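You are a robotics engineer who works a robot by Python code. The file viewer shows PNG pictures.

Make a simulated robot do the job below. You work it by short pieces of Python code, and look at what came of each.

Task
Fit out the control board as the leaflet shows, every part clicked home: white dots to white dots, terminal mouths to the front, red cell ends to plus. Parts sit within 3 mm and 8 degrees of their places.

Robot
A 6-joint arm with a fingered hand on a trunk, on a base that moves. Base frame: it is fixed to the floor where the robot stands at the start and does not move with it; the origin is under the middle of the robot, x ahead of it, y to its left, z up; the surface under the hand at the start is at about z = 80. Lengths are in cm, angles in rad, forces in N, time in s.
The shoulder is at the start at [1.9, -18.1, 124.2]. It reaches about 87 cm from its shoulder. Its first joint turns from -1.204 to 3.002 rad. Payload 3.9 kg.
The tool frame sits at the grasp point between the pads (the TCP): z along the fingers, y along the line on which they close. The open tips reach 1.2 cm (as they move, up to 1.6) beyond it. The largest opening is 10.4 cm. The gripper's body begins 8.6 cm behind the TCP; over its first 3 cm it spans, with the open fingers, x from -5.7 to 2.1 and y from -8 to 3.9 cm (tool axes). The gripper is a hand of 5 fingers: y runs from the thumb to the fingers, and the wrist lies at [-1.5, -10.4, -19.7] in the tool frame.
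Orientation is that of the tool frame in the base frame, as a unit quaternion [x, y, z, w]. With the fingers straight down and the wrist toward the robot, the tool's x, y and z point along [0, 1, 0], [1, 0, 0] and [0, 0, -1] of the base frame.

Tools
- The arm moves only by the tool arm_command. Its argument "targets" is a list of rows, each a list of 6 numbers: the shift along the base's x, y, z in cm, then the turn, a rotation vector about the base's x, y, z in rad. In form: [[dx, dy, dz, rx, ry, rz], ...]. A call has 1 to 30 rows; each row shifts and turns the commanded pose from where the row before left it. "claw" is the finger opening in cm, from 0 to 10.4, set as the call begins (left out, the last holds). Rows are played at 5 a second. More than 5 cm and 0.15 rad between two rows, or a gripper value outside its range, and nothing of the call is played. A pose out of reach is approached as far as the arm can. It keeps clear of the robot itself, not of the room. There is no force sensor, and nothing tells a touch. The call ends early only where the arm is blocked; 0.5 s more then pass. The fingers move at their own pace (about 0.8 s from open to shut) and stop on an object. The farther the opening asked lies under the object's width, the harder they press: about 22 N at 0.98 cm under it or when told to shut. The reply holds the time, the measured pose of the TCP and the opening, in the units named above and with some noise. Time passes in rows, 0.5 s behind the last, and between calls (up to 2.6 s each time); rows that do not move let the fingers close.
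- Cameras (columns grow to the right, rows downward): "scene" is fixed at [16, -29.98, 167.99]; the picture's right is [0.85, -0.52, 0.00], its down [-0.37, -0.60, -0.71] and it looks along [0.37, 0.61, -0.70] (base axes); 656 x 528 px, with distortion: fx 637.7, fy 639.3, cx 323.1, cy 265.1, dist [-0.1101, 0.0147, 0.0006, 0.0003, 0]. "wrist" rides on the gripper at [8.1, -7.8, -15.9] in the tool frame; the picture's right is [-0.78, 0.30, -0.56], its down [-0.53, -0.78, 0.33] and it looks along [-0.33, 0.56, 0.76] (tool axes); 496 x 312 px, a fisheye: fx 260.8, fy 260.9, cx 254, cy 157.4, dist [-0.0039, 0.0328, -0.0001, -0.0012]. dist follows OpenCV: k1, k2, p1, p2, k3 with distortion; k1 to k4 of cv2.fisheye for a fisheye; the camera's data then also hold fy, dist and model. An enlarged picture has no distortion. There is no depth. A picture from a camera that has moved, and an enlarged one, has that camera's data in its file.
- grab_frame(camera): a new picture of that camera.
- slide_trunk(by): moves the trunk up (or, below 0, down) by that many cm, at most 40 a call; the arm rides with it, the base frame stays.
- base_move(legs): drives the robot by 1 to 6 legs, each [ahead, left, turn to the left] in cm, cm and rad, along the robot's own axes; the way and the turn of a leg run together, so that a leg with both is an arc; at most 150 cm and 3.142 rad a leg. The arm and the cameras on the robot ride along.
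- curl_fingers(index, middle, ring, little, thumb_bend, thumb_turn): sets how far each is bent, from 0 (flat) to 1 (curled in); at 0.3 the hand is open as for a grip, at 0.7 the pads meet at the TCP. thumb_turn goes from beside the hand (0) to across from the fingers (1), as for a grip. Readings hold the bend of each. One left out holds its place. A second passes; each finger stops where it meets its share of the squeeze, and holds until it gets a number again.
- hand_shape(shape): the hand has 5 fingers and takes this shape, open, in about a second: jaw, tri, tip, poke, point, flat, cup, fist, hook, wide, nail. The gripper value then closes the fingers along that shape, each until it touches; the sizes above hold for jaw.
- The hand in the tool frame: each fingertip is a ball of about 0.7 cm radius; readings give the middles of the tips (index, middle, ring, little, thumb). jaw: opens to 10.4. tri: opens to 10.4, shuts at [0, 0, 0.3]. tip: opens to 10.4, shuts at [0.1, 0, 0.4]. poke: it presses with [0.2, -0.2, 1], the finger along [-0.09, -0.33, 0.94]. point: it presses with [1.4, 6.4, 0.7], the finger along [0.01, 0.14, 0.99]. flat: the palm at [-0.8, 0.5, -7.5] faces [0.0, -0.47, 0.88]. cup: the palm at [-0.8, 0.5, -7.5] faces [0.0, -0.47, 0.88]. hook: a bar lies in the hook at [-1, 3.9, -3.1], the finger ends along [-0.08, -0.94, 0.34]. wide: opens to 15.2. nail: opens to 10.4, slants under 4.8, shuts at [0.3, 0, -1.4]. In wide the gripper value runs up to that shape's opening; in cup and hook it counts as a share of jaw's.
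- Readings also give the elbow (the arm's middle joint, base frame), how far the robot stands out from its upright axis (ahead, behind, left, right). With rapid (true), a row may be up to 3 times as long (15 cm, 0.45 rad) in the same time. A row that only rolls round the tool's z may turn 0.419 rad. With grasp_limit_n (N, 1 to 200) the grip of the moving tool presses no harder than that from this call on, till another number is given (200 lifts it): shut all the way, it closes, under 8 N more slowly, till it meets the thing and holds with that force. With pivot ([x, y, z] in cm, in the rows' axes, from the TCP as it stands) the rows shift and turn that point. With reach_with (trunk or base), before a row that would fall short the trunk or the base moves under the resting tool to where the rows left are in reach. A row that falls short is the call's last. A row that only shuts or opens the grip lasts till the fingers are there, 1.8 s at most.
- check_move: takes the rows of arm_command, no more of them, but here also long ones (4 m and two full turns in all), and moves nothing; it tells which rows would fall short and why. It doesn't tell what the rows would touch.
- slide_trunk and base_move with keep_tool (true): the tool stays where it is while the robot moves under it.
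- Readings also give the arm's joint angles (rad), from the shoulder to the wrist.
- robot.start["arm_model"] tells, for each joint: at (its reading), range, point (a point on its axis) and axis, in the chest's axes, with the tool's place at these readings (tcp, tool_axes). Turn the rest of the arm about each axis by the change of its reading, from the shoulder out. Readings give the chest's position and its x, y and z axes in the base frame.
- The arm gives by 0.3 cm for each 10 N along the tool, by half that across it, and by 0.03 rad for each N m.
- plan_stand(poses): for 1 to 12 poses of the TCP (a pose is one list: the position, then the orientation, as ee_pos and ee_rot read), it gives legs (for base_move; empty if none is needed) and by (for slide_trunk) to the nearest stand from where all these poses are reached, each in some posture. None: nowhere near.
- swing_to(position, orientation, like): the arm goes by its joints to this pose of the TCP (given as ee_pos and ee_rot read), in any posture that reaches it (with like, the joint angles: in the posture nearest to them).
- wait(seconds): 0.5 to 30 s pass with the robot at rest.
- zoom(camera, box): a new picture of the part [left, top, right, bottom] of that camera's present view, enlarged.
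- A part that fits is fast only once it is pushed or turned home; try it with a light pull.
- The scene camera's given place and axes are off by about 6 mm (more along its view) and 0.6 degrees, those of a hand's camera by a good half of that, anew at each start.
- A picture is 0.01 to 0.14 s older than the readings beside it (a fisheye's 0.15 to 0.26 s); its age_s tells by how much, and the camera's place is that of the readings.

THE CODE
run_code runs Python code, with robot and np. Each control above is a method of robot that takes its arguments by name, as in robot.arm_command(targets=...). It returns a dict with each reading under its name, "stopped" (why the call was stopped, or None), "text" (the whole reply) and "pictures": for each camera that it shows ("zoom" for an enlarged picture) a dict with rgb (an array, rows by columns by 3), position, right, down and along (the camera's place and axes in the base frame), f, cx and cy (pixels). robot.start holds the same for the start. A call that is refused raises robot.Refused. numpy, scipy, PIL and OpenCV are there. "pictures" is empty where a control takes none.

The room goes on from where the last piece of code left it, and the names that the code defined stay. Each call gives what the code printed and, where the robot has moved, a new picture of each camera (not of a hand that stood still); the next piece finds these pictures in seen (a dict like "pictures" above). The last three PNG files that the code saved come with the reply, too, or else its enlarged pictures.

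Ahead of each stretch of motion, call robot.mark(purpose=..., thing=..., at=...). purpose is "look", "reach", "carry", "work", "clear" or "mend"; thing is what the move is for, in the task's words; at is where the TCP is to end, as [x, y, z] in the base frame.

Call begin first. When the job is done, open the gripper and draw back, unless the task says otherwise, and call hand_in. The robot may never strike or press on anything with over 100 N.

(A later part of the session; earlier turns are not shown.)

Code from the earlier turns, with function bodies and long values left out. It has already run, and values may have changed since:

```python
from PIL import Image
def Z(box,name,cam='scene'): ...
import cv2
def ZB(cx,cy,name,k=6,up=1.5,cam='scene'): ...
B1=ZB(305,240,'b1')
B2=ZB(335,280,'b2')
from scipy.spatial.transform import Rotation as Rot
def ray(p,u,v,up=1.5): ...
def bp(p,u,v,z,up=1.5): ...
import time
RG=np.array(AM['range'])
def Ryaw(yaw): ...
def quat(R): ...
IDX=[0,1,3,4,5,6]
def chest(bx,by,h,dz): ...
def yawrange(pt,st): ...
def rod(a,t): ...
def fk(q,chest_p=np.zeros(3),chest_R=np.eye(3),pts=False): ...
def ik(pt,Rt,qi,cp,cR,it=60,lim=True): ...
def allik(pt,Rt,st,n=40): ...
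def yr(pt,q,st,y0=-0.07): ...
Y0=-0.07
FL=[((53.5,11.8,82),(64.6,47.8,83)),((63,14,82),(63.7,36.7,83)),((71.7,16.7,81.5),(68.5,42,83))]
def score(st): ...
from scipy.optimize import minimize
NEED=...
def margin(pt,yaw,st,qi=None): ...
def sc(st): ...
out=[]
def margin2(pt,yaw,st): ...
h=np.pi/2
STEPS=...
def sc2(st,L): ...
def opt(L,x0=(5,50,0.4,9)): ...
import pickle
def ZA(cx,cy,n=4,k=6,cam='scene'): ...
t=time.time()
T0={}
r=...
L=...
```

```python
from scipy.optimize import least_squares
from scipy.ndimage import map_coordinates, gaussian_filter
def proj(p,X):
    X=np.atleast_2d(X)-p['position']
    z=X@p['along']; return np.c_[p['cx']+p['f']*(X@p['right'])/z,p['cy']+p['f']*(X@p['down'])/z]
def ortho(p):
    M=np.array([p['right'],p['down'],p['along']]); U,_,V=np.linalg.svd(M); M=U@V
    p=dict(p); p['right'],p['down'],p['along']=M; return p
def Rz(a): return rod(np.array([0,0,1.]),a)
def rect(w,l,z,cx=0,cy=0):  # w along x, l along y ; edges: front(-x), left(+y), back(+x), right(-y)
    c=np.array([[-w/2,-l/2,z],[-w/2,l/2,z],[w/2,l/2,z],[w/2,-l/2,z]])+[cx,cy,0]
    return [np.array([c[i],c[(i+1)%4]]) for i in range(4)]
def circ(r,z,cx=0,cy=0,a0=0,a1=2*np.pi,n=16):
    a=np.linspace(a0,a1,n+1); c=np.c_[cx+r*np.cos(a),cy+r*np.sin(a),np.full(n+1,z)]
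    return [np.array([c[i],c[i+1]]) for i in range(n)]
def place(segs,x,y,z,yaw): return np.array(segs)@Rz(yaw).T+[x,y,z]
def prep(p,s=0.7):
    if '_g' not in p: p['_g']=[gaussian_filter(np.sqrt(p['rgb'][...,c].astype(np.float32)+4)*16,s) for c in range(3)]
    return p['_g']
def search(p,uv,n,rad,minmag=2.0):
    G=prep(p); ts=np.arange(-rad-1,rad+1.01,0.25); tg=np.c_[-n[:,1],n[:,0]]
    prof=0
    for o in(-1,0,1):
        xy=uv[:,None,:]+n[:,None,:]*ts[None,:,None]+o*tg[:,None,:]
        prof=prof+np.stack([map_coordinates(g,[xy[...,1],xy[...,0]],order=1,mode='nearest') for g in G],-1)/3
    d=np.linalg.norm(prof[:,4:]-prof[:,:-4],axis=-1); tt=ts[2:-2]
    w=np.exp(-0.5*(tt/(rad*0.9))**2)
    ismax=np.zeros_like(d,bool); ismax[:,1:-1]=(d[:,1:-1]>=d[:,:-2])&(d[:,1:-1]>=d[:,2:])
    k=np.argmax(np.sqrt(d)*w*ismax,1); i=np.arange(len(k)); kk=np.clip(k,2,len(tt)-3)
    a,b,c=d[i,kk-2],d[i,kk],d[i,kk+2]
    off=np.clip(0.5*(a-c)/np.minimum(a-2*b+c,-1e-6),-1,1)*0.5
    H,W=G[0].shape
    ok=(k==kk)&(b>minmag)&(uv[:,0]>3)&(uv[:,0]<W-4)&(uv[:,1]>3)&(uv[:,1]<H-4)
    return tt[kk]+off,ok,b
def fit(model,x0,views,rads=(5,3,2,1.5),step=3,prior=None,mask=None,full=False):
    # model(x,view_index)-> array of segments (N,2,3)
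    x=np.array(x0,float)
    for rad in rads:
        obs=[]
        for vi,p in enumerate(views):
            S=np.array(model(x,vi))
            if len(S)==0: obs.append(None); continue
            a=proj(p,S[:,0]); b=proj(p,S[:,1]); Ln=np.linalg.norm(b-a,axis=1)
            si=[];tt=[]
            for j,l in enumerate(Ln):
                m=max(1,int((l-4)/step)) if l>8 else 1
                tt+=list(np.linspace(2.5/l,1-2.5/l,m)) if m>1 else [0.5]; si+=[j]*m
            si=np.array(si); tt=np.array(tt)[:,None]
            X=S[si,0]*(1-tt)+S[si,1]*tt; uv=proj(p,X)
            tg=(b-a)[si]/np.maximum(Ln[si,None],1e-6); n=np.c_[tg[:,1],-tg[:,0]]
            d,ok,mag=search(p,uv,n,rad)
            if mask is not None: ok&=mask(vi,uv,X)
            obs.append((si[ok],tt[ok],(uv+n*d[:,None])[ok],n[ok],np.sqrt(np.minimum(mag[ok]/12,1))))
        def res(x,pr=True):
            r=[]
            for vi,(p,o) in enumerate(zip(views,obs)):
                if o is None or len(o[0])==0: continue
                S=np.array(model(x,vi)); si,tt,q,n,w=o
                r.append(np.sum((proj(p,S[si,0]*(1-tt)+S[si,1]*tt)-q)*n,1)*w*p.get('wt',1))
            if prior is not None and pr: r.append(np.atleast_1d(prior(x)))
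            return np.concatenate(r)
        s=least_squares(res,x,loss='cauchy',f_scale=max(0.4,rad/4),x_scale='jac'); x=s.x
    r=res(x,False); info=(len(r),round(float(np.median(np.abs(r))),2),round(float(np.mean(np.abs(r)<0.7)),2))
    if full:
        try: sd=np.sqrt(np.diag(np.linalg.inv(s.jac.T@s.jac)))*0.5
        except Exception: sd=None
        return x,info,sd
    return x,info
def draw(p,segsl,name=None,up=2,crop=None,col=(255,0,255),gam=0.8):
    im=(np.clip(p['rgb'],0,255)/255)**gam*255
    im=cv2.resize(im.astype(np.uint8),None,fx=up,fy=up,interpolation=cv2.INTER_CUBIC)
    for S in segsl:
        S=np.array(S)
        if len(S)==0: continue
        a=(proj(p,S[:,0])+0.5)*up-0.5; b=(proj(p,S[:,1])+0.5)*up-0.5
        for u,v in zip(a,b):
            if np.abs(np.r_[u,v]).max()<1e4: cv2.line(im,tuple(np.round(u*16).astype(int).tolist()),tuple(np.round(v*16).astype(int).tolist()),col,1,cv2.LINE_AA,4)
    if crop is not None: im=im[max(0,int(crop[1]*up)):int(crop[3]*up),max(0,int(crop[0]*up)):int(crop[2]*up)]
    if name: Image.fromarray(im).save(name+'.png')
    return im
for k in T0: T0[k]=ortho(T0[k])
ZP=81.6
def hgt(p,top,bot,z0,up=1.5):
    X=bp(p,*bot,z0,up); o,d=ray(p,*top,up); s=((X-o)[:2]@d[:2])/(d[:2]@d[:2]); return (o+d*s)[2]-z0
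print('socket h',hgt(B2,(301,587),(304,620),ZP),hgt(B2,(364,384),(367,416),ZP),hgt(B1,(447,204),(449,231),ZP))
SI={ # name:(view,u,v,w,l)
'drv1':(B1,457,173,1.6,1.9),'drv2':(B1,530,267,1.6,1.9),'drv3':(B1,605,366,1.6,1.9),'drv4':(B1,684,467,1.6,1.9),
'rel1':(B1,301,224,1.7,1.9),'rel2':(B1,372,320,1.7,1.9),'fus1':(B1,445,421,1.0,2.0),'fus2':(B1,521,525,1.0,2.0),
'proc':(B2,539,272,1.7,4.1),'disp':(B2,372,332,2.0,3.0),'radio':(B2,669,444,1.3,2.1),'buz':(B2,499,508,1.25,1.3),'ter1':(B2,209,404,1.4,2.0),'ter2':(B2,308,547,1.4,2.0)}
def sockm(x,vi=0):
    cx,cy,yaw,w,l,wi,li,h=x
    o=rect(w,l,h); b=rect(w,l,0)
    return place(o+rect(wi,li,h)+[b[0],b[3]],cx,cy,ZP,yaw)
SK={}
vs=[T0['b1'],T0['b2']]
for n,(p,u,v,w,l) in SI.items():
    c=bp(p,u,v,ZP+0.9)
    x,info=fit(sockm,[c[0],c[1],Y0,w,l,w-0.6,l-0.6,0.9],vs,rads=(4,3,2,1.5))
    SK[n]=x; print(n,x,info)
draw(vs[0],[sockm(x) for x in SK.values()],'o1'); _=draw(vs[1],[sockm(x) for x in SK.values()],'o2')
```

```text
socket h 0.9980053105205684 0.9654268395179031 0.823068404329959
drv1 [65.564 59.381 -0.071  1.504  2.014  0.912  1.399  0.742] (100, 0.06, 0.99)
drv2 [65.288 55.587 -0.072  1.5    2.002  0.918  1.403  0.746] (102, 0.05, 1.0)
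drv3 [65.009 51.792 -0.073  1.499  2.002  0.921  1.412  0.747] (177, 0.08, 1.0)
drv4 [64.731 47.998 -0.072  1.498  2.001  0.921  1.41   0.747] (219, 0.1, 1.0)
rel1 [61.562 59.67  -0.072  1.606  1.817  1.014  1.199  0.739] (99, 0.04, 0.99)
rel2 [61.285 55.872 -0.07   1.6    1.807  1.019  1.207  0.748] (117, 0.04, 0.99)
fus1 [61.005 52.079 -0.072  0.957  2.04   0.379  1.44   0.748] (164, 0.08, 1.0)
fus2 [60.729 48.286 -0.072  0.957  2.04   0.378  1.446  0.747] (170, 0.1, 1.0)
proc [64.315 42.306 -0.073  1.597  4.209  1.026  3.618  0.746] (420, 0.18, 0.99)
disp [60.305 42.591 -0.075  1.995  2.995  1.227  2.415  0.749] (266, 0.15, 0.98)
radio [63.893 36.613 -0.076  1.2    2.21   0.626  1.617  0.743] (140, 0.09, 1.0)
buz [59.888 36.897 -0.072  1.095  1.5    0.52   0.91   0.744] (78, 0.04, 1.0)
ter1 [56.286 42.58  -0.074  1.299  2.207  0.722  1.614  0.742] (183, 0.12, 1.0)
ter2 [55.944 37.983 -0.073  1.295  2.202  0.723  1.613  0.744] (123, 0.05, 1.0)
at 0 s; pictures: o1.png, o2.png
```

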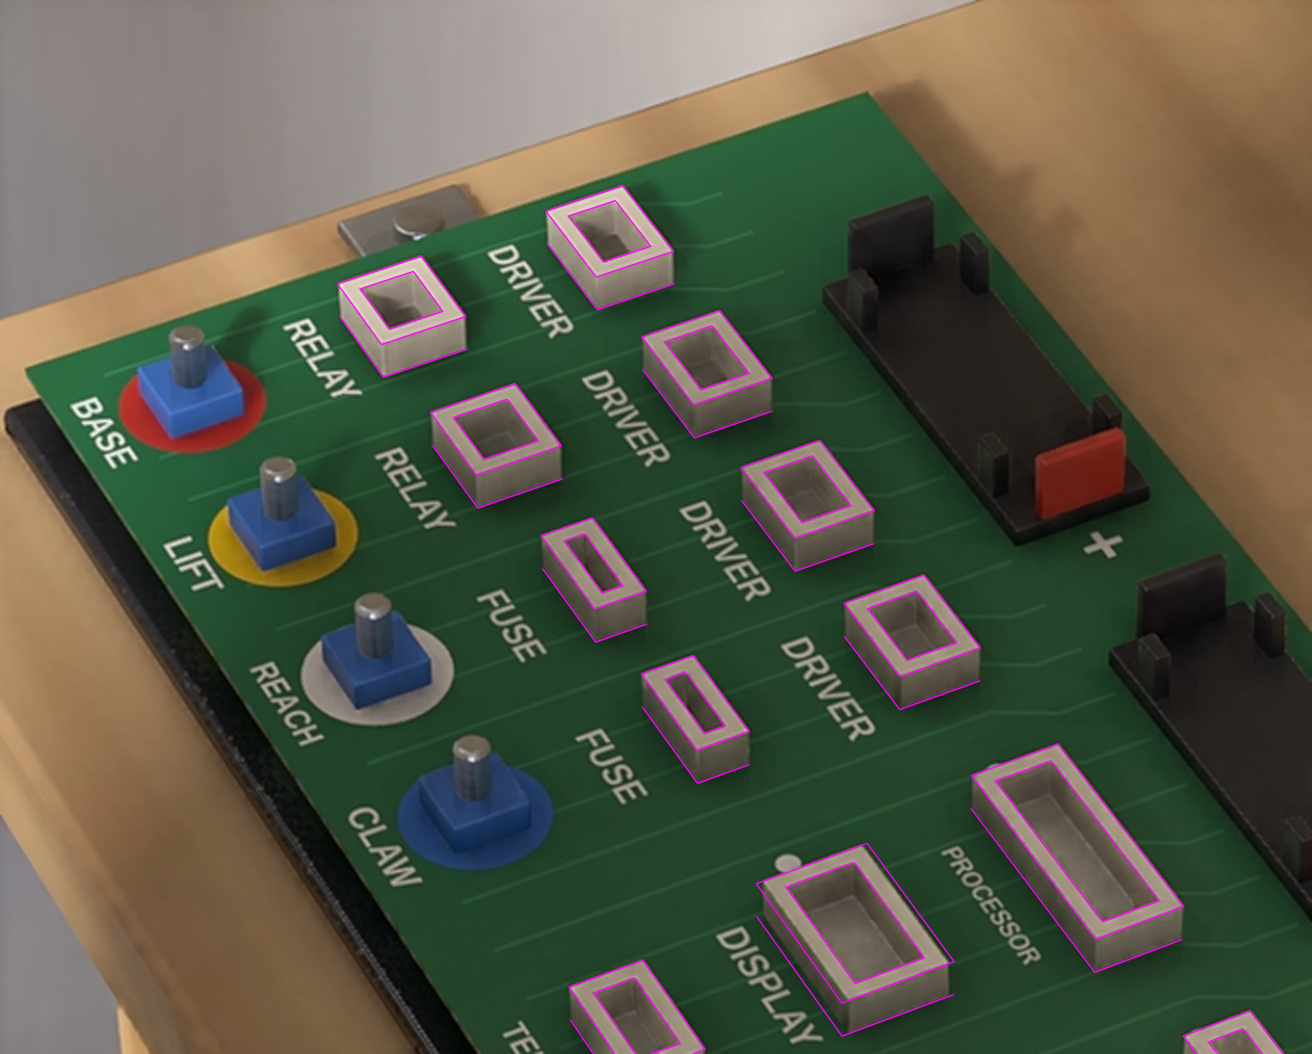

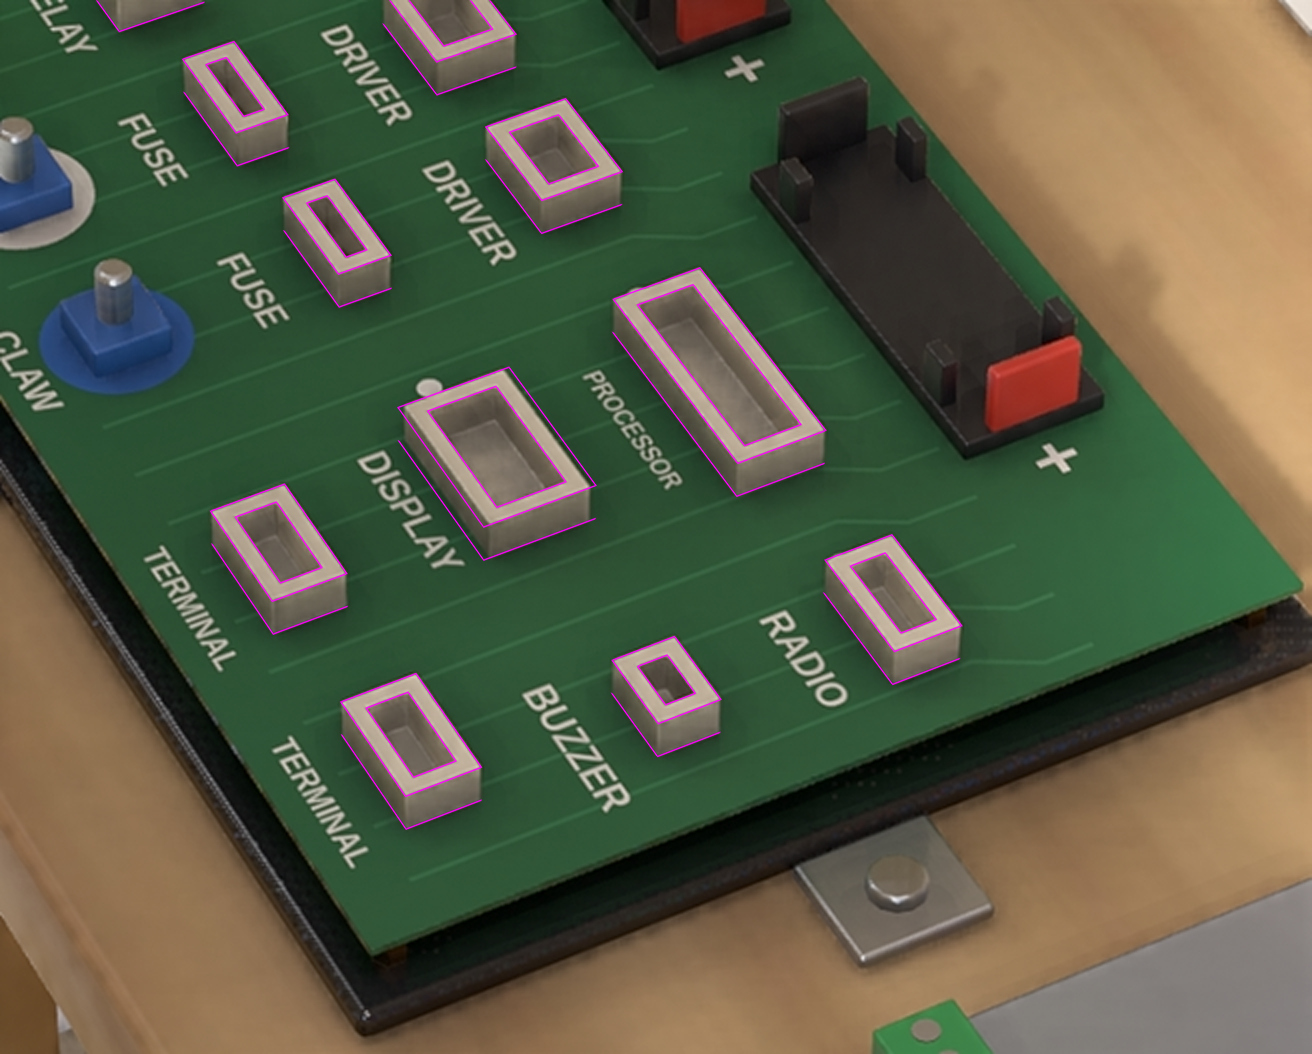

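```python
SOCK={'drv1':(0,0,.9,1.4),'drv2':(0,-3.8,.9,1.4),'drv3':(0,-7.6,.9,1.4),'drv4':(0,-11.4,.9,1.4),
'rel1':(-4,0,1.0,1.2),'rel2':(-4,-3.8,1.0,1.2),'fus1':(-4,-7.6,.36,1.44),'fus2':(-4,-11.4,.36,1.44),
'proc':(0,-17.1,1.0,3.6),'radio':(0,-22.8,.6,1.6),'disp':(-4,-17.1,1.2,2.4),'buz':(-4,-22.8,.5,.9),'ter1':(-8,-17.4,.7,1.6),'ter2':(-8,-22.0,.7,1.6)}
for n in SOCK: print(n,(Rz(0.0728)@np.r_[SK[n][:2]-SK['drv1'][:2],0])[:2]/1.002)
def sock_segs(n,sides=(0,3),h=0.75,e=0.01):
    u,v,w,l=SOCK[n]; b=rect(w+.6,l+.6,0,u,v)
    return rect(w+.6,l+.6,h,u,v)+rect(w+e,l+e,h,u,v)+[b[i] for i in sides]
BS=np.array([s for n in SOCK for s in sock_segs(n)])
def boardm(x,vi=0): return BS@(Rot.from_rotvec([x[4],x[5],0]).as_matrix()@Rz(x[3])).T+x[:3]
xb,info,sd=fit(boardm,[65.564,59.381,ZP,-0.0728,0,0],vs,rads=(3,2,1.5),full=True); print(xb,info,sd)
print('tilt deg',np.degrees(xb[4:]))
```

```text
drv1 [0. 0.]
drv2 [ 0.001 -3.797]
drv3 [-0.002 -7.594]
drv4 [ -0.003 -11.391]
rel1 [-4.005 -0.003]
rel2 [-4.005 -3.804]
fus1 [-4.008 -7.6  ]
fus2 [ -4.007 -11.395]
proc [ -0.004 -17.087]
radio [ -0.011 -22.784]
disp [ -4.016 -17.095]
buz [ -4.018 -22.792]
ter1 [ -8.015 -17.397]
ter2 [ -8.022 -21.997]
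[65.469 59.202 81.769 -0.074 -0.001 -0.003] (2438, 0.11, 1.0) [0.009 0.016 0.015 0.    0.    0.   ]
tilt deg [-0.059 -0.158]
at 0 s; pictures: none, as the robot has not moved
```

```python
RSB=Rot.from_rotvec([xb[4],xb[5],0]).as_matrix()@Rz(xb[3]); tSB=xb[:3].copy()
def xf(p,R,t):  # camera p expressed in frame (R,t)
    p=ortho(p); p['position']=R.T@(np.array(p['position'],float)-t)
    for k in('right','down','along'): p[k]=R.T@p[k]
    return p
def toB(p): return xf(p,RSB,tSB)
TB={k:toB(v) for k,v in T0.items()}
def crop(p,c,r,name,up=5,segs=[],gam=0.6):
    uv=proj(p,np.array(c,float))[0]
    return draw(p,segs,name,up=up,crop=(uv[0]-r,uv[1]-r*0.85,uv[0]+r,uv[1]+r*0.85),gam=gam)
def box(w,l,z0,z1,cx=0,cy=0,sides=(0,3)):
    t=rect(w,l,z1,cx,cy); b=rect(w,l,z0,cx,cy)
    cs=sorted(set([i for s in sides for i in(s,(s+1)%4)]))
    return t+[b[i] for i in sides]+[np.array([b[i][0],t[i][0]]) for i in cs]
def cyl(p,r,z0,z1,cx,cy,bottom=True):
    d=p['position'][:2]-[cx,cy]; a=np.arctan2(d[1],d[0])
    S=circ(r,z1,cx,cy)
    if bottom: S+=circ(r,z0,cx,cy,a-np.pi/2,a+np.pi/2,8)
    for s in(-1,1):
        e=np.array([cx+r*np.cos(a+s*np.pi/2),cy+r*np.sin(a+s*np.pi/2)]); S.append(np.array([np.r_[e,z0],np.r_[e,z1]]))
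    return S
b1=TB['b1']; b2=TB['b2']
ims=[]
for i in range(4):
    x,info=fit(lambda x,vi:box(x[2],x[3],0,x[4],x[0],x[1]),[-8,-3.8*i,1.3,1.3,0.5],[b1],rads=(5,3,2))
    x2,info2=fit(lambda y,vi:cyl(b1,y[0],x[4],y[1],x[0],x[1]),[0.3,1.6],[b1],rads=(4,3,2))
    print(x,info,x2,info2)
    ims.append(crop(b1,[x[0],x[1],0.7],50,None,segs=[box(x[2],x[3],0,x[4],x[0],x[1]),cyl(b1,x2[0],x[4],x2[1],x[0],x[1])])[:420,:495])
Image.fromarray(np.vstack([np.hstack(ims[:2]),np.hstack(ims[2:])])).save('o1.png')
_=draw(b2,[],'o2',up=5,crop=(360,20,570,250),gam=0.45)
for n,u,v,z in [('base FL',563,129,0.3),('base FR',722,331,0.3),('base FR bot',723,343,0),('base BR',828,295,0.3),('red top F',741,276,1.4),('red top B',808,253,1.4),('red bot F',743,322,0.3),('blk top F',585,80,1.4),('blk top B',648,59,1.4)]:
    print(n,bp(b2,u,v,z))
```

```text
[-7.995  0.022  1.417  1.423  0.514] (61, 0.09, 0.87) [0.298 1.488] (34, 0.25, 0.68)
[-7.996 -3.766  1.399  1.419  0.513] (63, 0.14, 0.87) [0.302 1.473] (33, 0.35, 0.82)
[-7.993 -7.554  1.389  1.435  0.509] (68, 0.15, 0.85) [0.299 1.462] (34, 0.3, 0.94)
[ -7.993 -11.394   1.395   1.426   0.549] (68, 0.15, 0.93) [0.299 1.495] (34, 0.22, 0.94)
base FL [  2.856 -12.989   0.3  ]
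base FR [  2.843 -20.059   0.3  ]
base FR bot [  2.842 -20.128   0.   ]
base BR [  5.393 -20.165   0.3  ]
red top F [  3.436 -19.748   1.4  ]
red top B [  5.048 -19.803   1.4  ]
red bot F [  3.374 -20.032   0.3  ]
blk top F [  3.458 -12.852   1.4  ]
blk top B [  5.018 -12.896   1.4  ]
at 0 s; pictures: o1.png, o2.png
```

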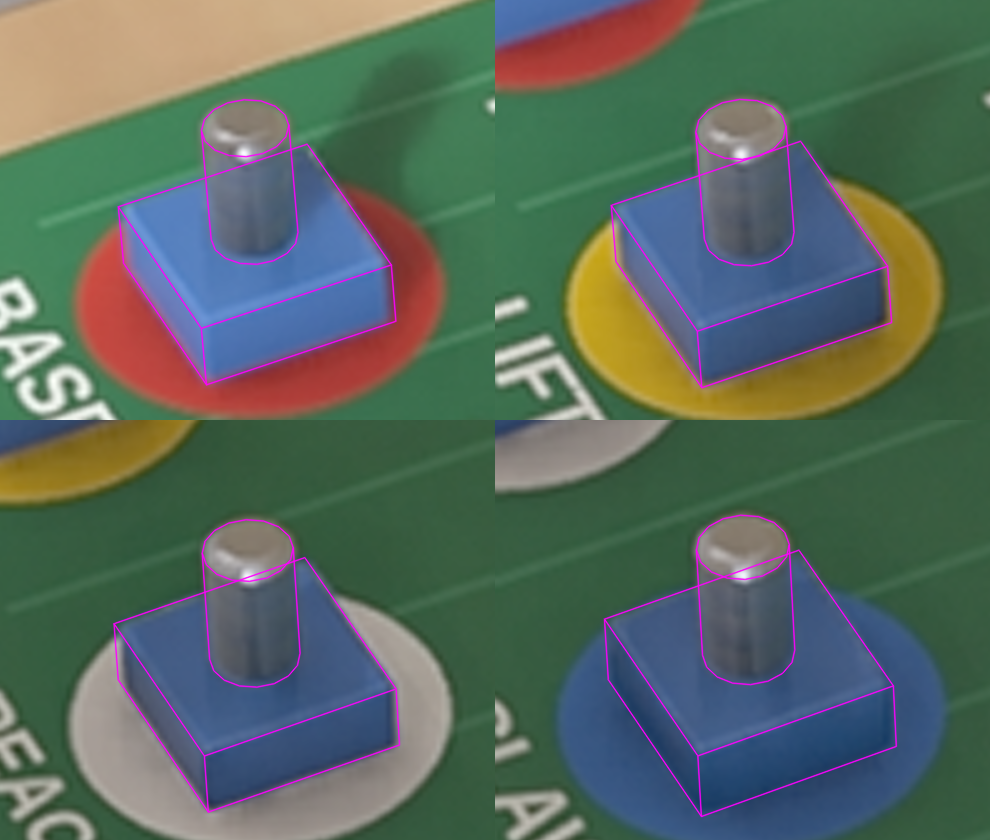

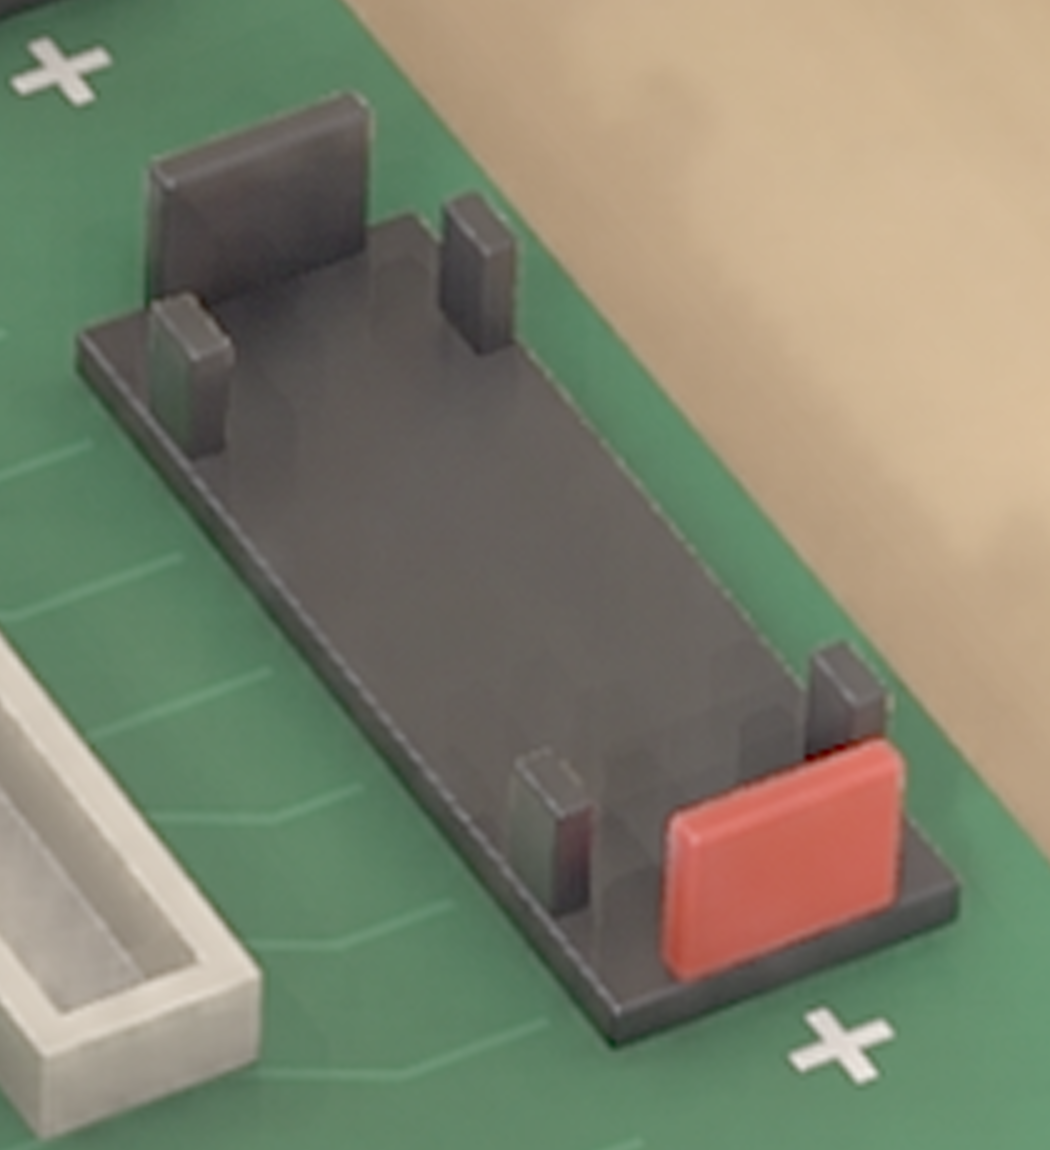

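```python
def holder(x,vi=0):
    cx,cy,w,l,hb,pw,pt,ph,px,py,pl,pz=x
    b=rect(w,l,0,cx,cy); t=rect(w,l,hb,cx,cy)
    S=[b[0],b[3],t[0],t[3],t[2]]
    for s in(-1,1): S+=box(pw,pt,hb,ph,cx,cy+s*(l/2-pt/2))
    for s in(-1,1):
        for k in(-1,1): S+=box(0.3,pl,hb,pz,cx+s*px,cy+k*py)
    return np.array(S)
xh2,info=fit(holder,[4.1,-16.55,2.6,7.15,0.3,1.6,0.25,1.6,1.12,2.4,0.6,1.4],[b2],rads=(4,3,2,1.5)); print(xh2,info)
print(bp(b1,763,408,0),bp(b1,616,217,0.3))
x0=xh2.copy(); x0[1]=bp(b1,763,408,0)[1]+xh2[3]/2
xh1,info=fit(holder,x0,[b1],rads=(4,3,2,1.5)); print(xh1,info)
_=draw(b2,[holder(xh2)],'o1',up=4,crop=(360,20,570,250),gam=0.45)
m1,m2,m3,m4=[TB[k] for k in('m1','m2','m3','m4')]
for i,k in enumerate(['m1','m3']): _=draw(TB[k],[],'o%d'%(i+2),up=2,gam=0.7)
```

```text
[  4.085 -16.615   2.552   7.15    0.34    1.541   0.272   1.638   1.091   2.406   0.515   1.321] (427, 0.15, 0.84)
[ 2.882 -9.744  0.   ] [ 2.801 -2.66   0.3  ]
[ 4.099 -6.211  2.557  7.16   0.333  1.538  0.284  1.63   1.085  2.396  0.527  1.298] (386, 0.16, 0.85)
at 0 s; pictures: o1.png, o2.png, o3.png
```

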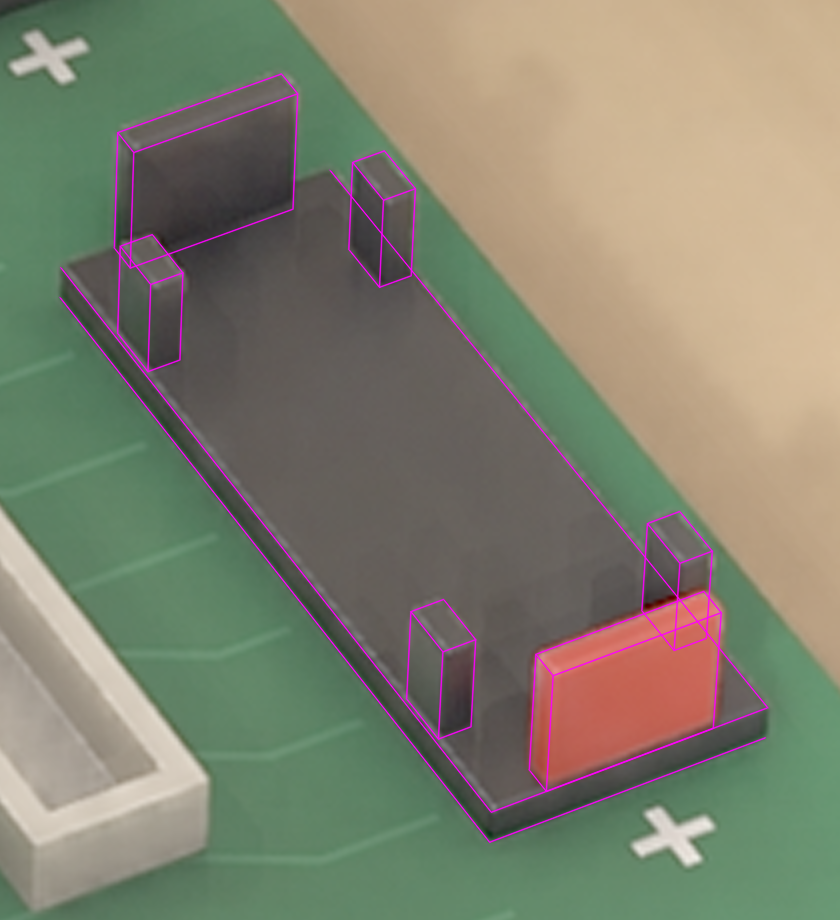

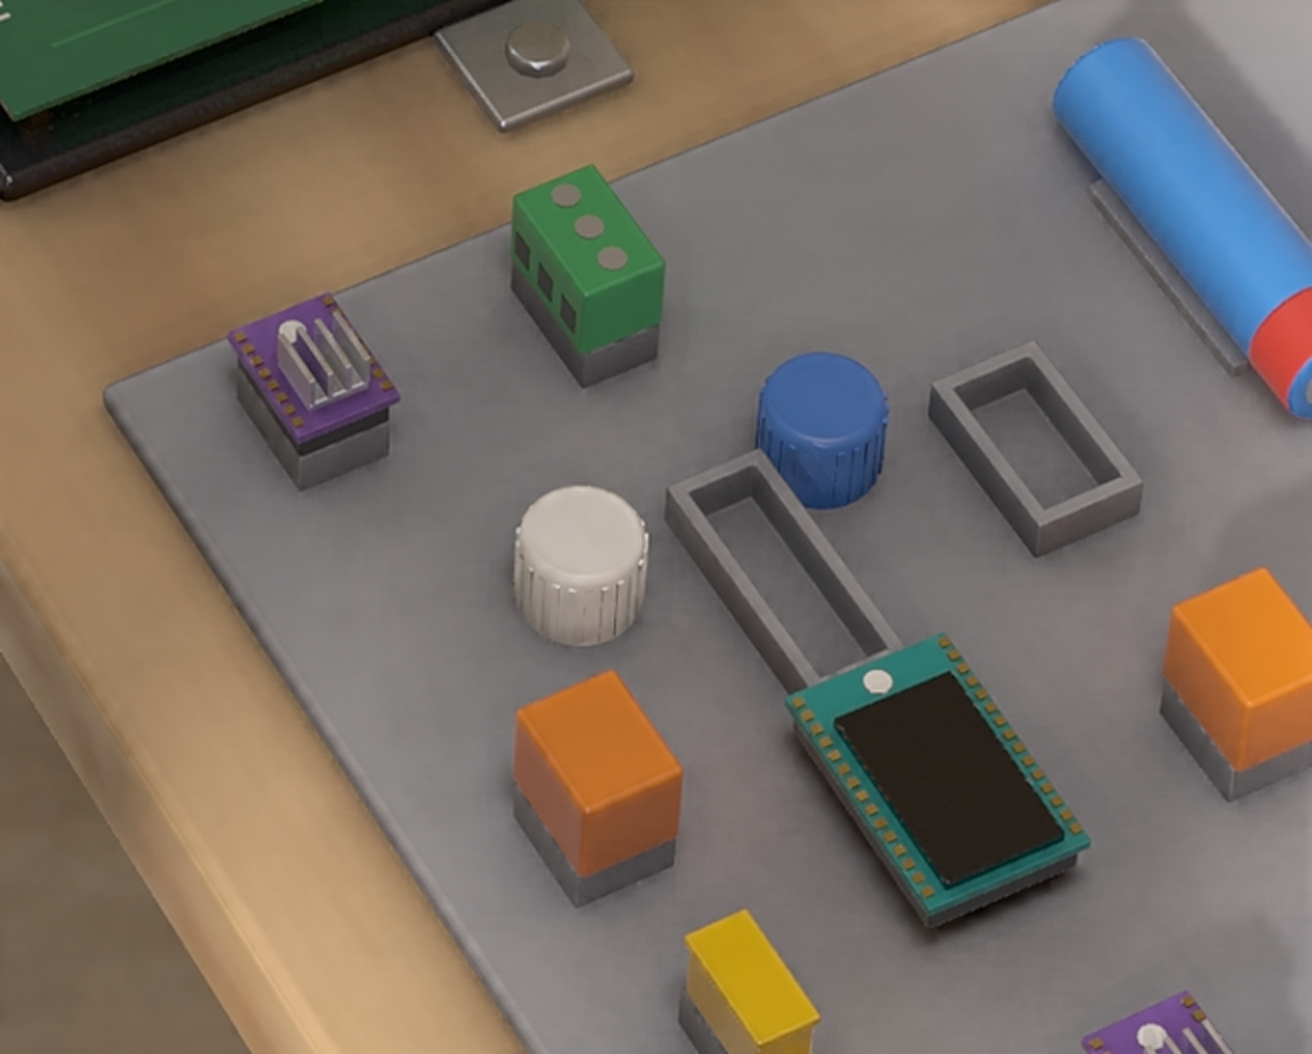

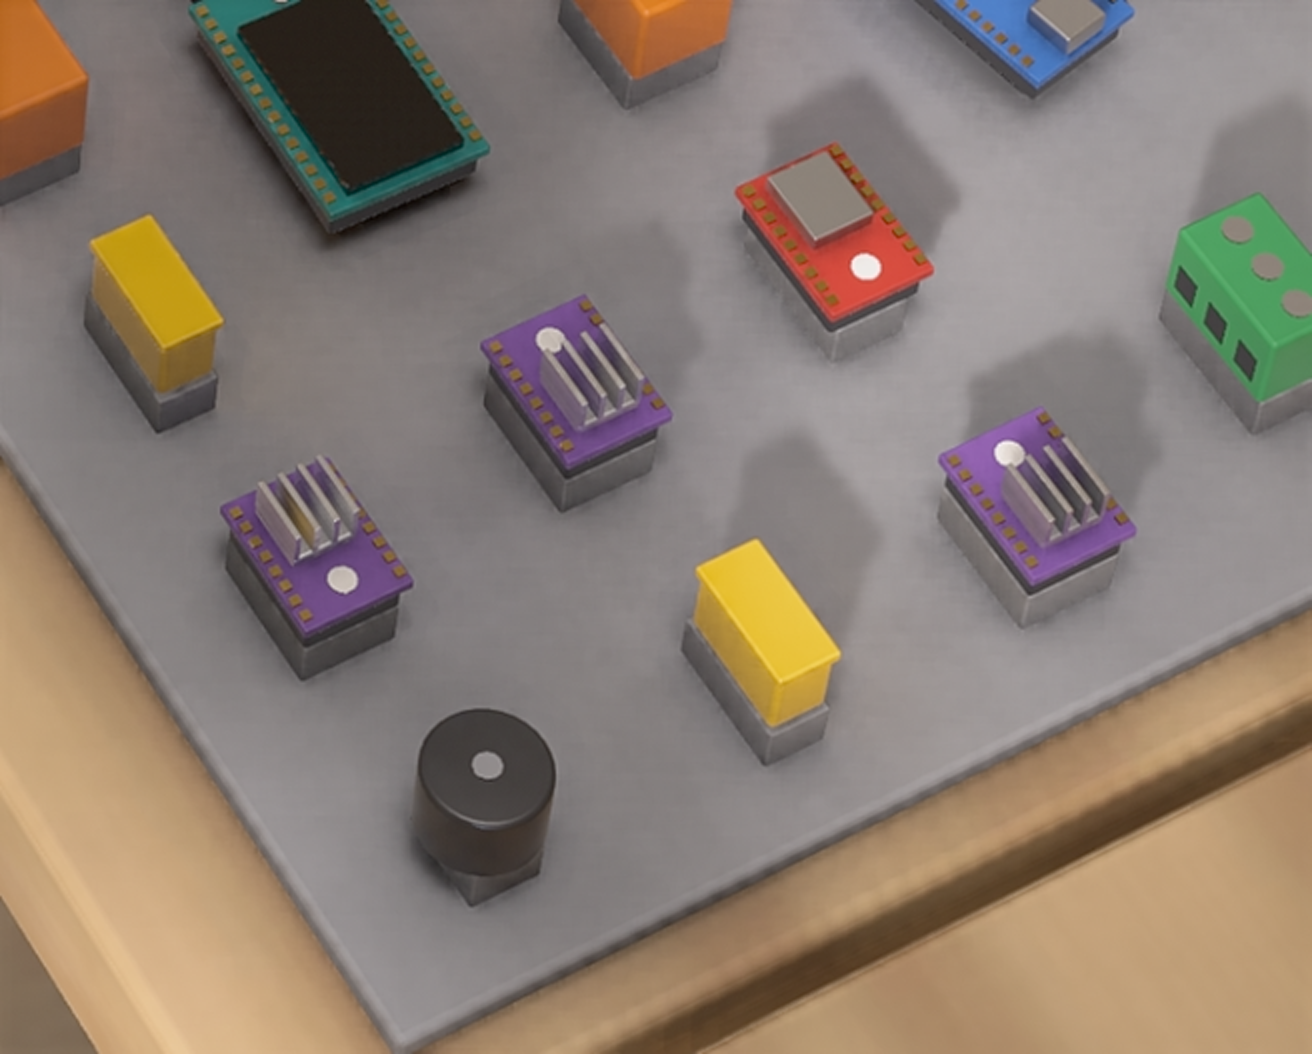

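```python
ZM=-1.5
def f2(p,u,v,z): return bp(p,u,v,z,2)
print('pcb',bp(b1,20,277,0),bp(b1,651,69,0),bp(b2,281,714,0),bp(b2,976,440,0))
for z in(-1.2,-1.4,-1.6,-1.8): print(z,'tab corners',f2(m1,433,35,z),f2(m1,503,122,z),f2(m1,632,72,z),'base FR bottom',bp(b2,273,777,z))
MV=[m1,m2,m3,m4]
def modA(x):  # plate module in nest: cx,cy,yaw,w,l,ztop, nest w,l
    cx,cy,yaw,w,l,zt,nw,nl=x
    b=rect(nw,nl,0); t=rect(w,l,zt)
    return place(t+[b[0],b[3]],cx,cy,ZM,yaw)
def modB(x):  # block in nest
    cx,cy,yaw,w,l,zt,nw,nl,zb=x
    b=rect(nw,nl,0)
    return place(box(w,l,zb,zt)+[b[0],b[3]],cx,cy,ZM,yaw)
PI={}
def visible(c): return [p for p in MV if (lambda uv:30<uv[0]<626 and 30<uv[1]<497)(proj(p,c)[0])]
def corners_init(p,pts,z,up):
    C=np.array([bp(p,u,v,z,up) for u,v in pts]); c=C.mean(0)  # order FL,BL,BR,FR
    w=(np.linalg.norm(C[1]-C[0])+np.linalg.norm(C[2]-C[3]))/2; l=(np.linalg.norm(C[0]-C[3])+np.linalg.norm(C[1]-C[2]))/2
    d=C[0]-C[3]+C[1]-C[2]; return c,w,l,np.arctan2(-d[0],d[1])
A_=[('dA',m1,[(229,335),(329,294),(400,398),(298,441)],2,(302,488)),('dB',m3,[(481,344),(585,294),(672,413),(566,466)],2,(564,510)),
('dC',m3,[(220,507),(325,457),(413,582),(303,632)],2,(304,677)),('dD',m3,[(939,459),(1044,407),(1136,530),(1033,584)],2,(1024,625)),
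('radio',m3,[(736,189),(836,143),(934,268),(833,317)],2,(834,358))]
for n,p,pts,up,nb in A_:
    c,w,l,yaw=corners_init(p,pts,ZM+1.15,up); nbp=bp(p,*nb,ZM,up)
    x,info=fit(lambda x,vi:modA(x),[c[0],c[1],yaw,w,l,1.15,2*(c[0]-nbp[0]),2*(c[1]-nbp[1])],[p],rads=(3,2,1.5),prior=lambda x:(x[5]-1.15)*30); PI[n]=x; print(n,x,info)
B_=[('tA',m1,[(513,197),(594,165),(665,260),(584,293)],2,(587,386),2.1),('tB',m4,[(440,375),(499,346),(571,430),(510,461)],1.5,(499,523),2.1),
('rA',m1,[(516,711),(613,671),(683,768),(586,809)],2,(577,906),2.1),('rB',m2,[(209,541),(277,511),(335,581),(267,614)],1.5,(251,684),2.1),
('fA',m3,[(90,241),(152,214),(223,319),(161,347)],2,(161,432),1.9),('fB',m3,[(696,570),(757,539),(841,653),(779,683)],2,(768,762),1.9)]
for n,p,pts,up,nb,h_ in B_:
    c,w,l,yaw=corners_init(p,pts,ZM+h_,up); nbp=bp(p,*nb,ZM,up)
    x,info=fit(lambda x,vi:modB(x),[c[0],c[1],yaw,w,l,h_,2*(c[0]-nbp[0]),2*(c[1]-nbp[1]),0.65],[p],rads=(4,3,2,1.5)); PI[n]=x; print(n,x,info)
for n,p,pts,up in [('disp',m1,[(786,697),(944,632),(1093,843),(930,915)],2),('proc',m2,[(385,514),(459,460),(634,611),(561,668)],1.5)]:
    c,w,l,yaw=corners_init(p,pts,ZM+1.15,up)
    x,info=fit(lambda x,vi:place(rect(x[3],x[4],1.15),x[0],x[1],ZM,x[2]),[c[0],c[1],yaw,w,l],[p],rads=(3,2,1.5)); PI[n]=x; print(n,x,info)
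def nestm(x): 
    b=rect(x[3],x[4],0); return place(rect(x[3],x[4],x[7])+rect(x[5],x[6],x[7])+[b[0],b[3]],x[0],x[1],ZM,x[2])
c,w,l,yaw=corners_init(m1,[(930,384),(1034,342),(1143,479),(1038,525)],ZM+0.6,2)
xn,info=fit(lambda x,vi:nestm(x),[c[0],c[1],yaw,w,l,w-0.5,l-0.5,0.6],[m1],rads=(4,3,2,1.5)); print('nest',xn,info)
SS=[modA(PI[n]) for n,*_ in A_]+[modB(PI[n]) for n,*_ in B_]+[nestm(xn)]
_=draw(m1,SS,'o1');_=draw(m3,SS,'o2')
```

```text
pcb [-10.179   2.12    0.   ] [6.188 2.12  0.   ] [-10.176 -25.099  -0.   ] [  6.115 -25.055   0.   ]
-1.2 tab corners [ -3.28  -25.624  -1.2  ] [ -3.188 -27.668  -1.2  ] [ -0.936 -27.7    -1.2  ] base FR bottom [-10.616 -25.576  -1.2  ]
-1.4 tab corners [ -3.19  -25.471  -1.4  ] [ -3.098 -27.52   -1.4  ] [ -0.841 -27.551  -1.4  ] base FR bottom [-10.543 -25.423  -1.4  ]
-1.6 tab corners [ -3.1   -25.317  -1.6  ] [ -3.008 -27.371  -1.6  ] [ -0.746 -27.403  -1.6  ] base FR bottom [-10.47 -25.27  -1.6 ]
-1.8 tab corners [ -3.01  -25.164  -1.8  ] [ -2.918 -27.223  -1.8  ] [ -0.651 -27.254  -1.8  ] base FR bottom [-10.398 -25.116  -1.8  ]
dA [ -8.35  -31.151  -0.003   1.748   2.321   1.15    1.497   2.322] (88, 0.09, 0.89)
dB [ -3.829 -47.324   0.      1.765   2.222   1.15    1.672   2.297] (119, 0.12, 0.96)
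dC [ -8.352 -47.925  -0.002   1.771   2.21    1.15    1.665   2.297] (127, 0.08, 0.98)
dD [  0.714 -51.773  -0.001   1.786   2.272   1.15    1.724   2.228] (126, 0.12, 0.97)
radio [  0.773 -46.936   0.004   1.639   2.497   1.15    1.413   2.317] (96, 0.12, 0.95)
tA [ -1.322 -27.325  -0.004   1.462   2.305  -3.605   6.446  10.466  -5.054] (155, 0.16, 0.95)
tB [ -47772.875  -42740.388       0.001   -1274.963   -2120.419   86537.761     -49.555 5312879.267   88026.091] (56, 0.16, 0.84)
rA [ -8.788 -40.18   -0.004   1.554   1.944   3.194   0.9     0.737   1.689] (165, 0.12, 0.85)
rB [ -4338.939  -5114.174     -0.006   -135.788   -190.109   8470.531  -8615.603 -10187.006   8620.428] (39, 0.09, 0.95)
fA [ 21.313  -1.168  -0.002   1.832   3.714 -72.788  60.134  87.416 -74.831] (135, 0.09, 0.88)
fB [ -4.317 -52.433   0.001   0.974   1.97    2.929   0.15    1.191   1.859] (112, 0.06, 0.94)
disp [ -4.032 -41.556  -0.021   2.606   4.107] (128, 0.09, 0.95)
proc [-6376.471 34887.758     0.181     2.066 71022.464] (28, 0.31, 0.82)
nest [  0.593 -36.826   0.      1.772   2.982   1.335   2.534   0.759] (207, 0.06, 1.0)
at 0 s; pictures: o1.png, o2.png
```

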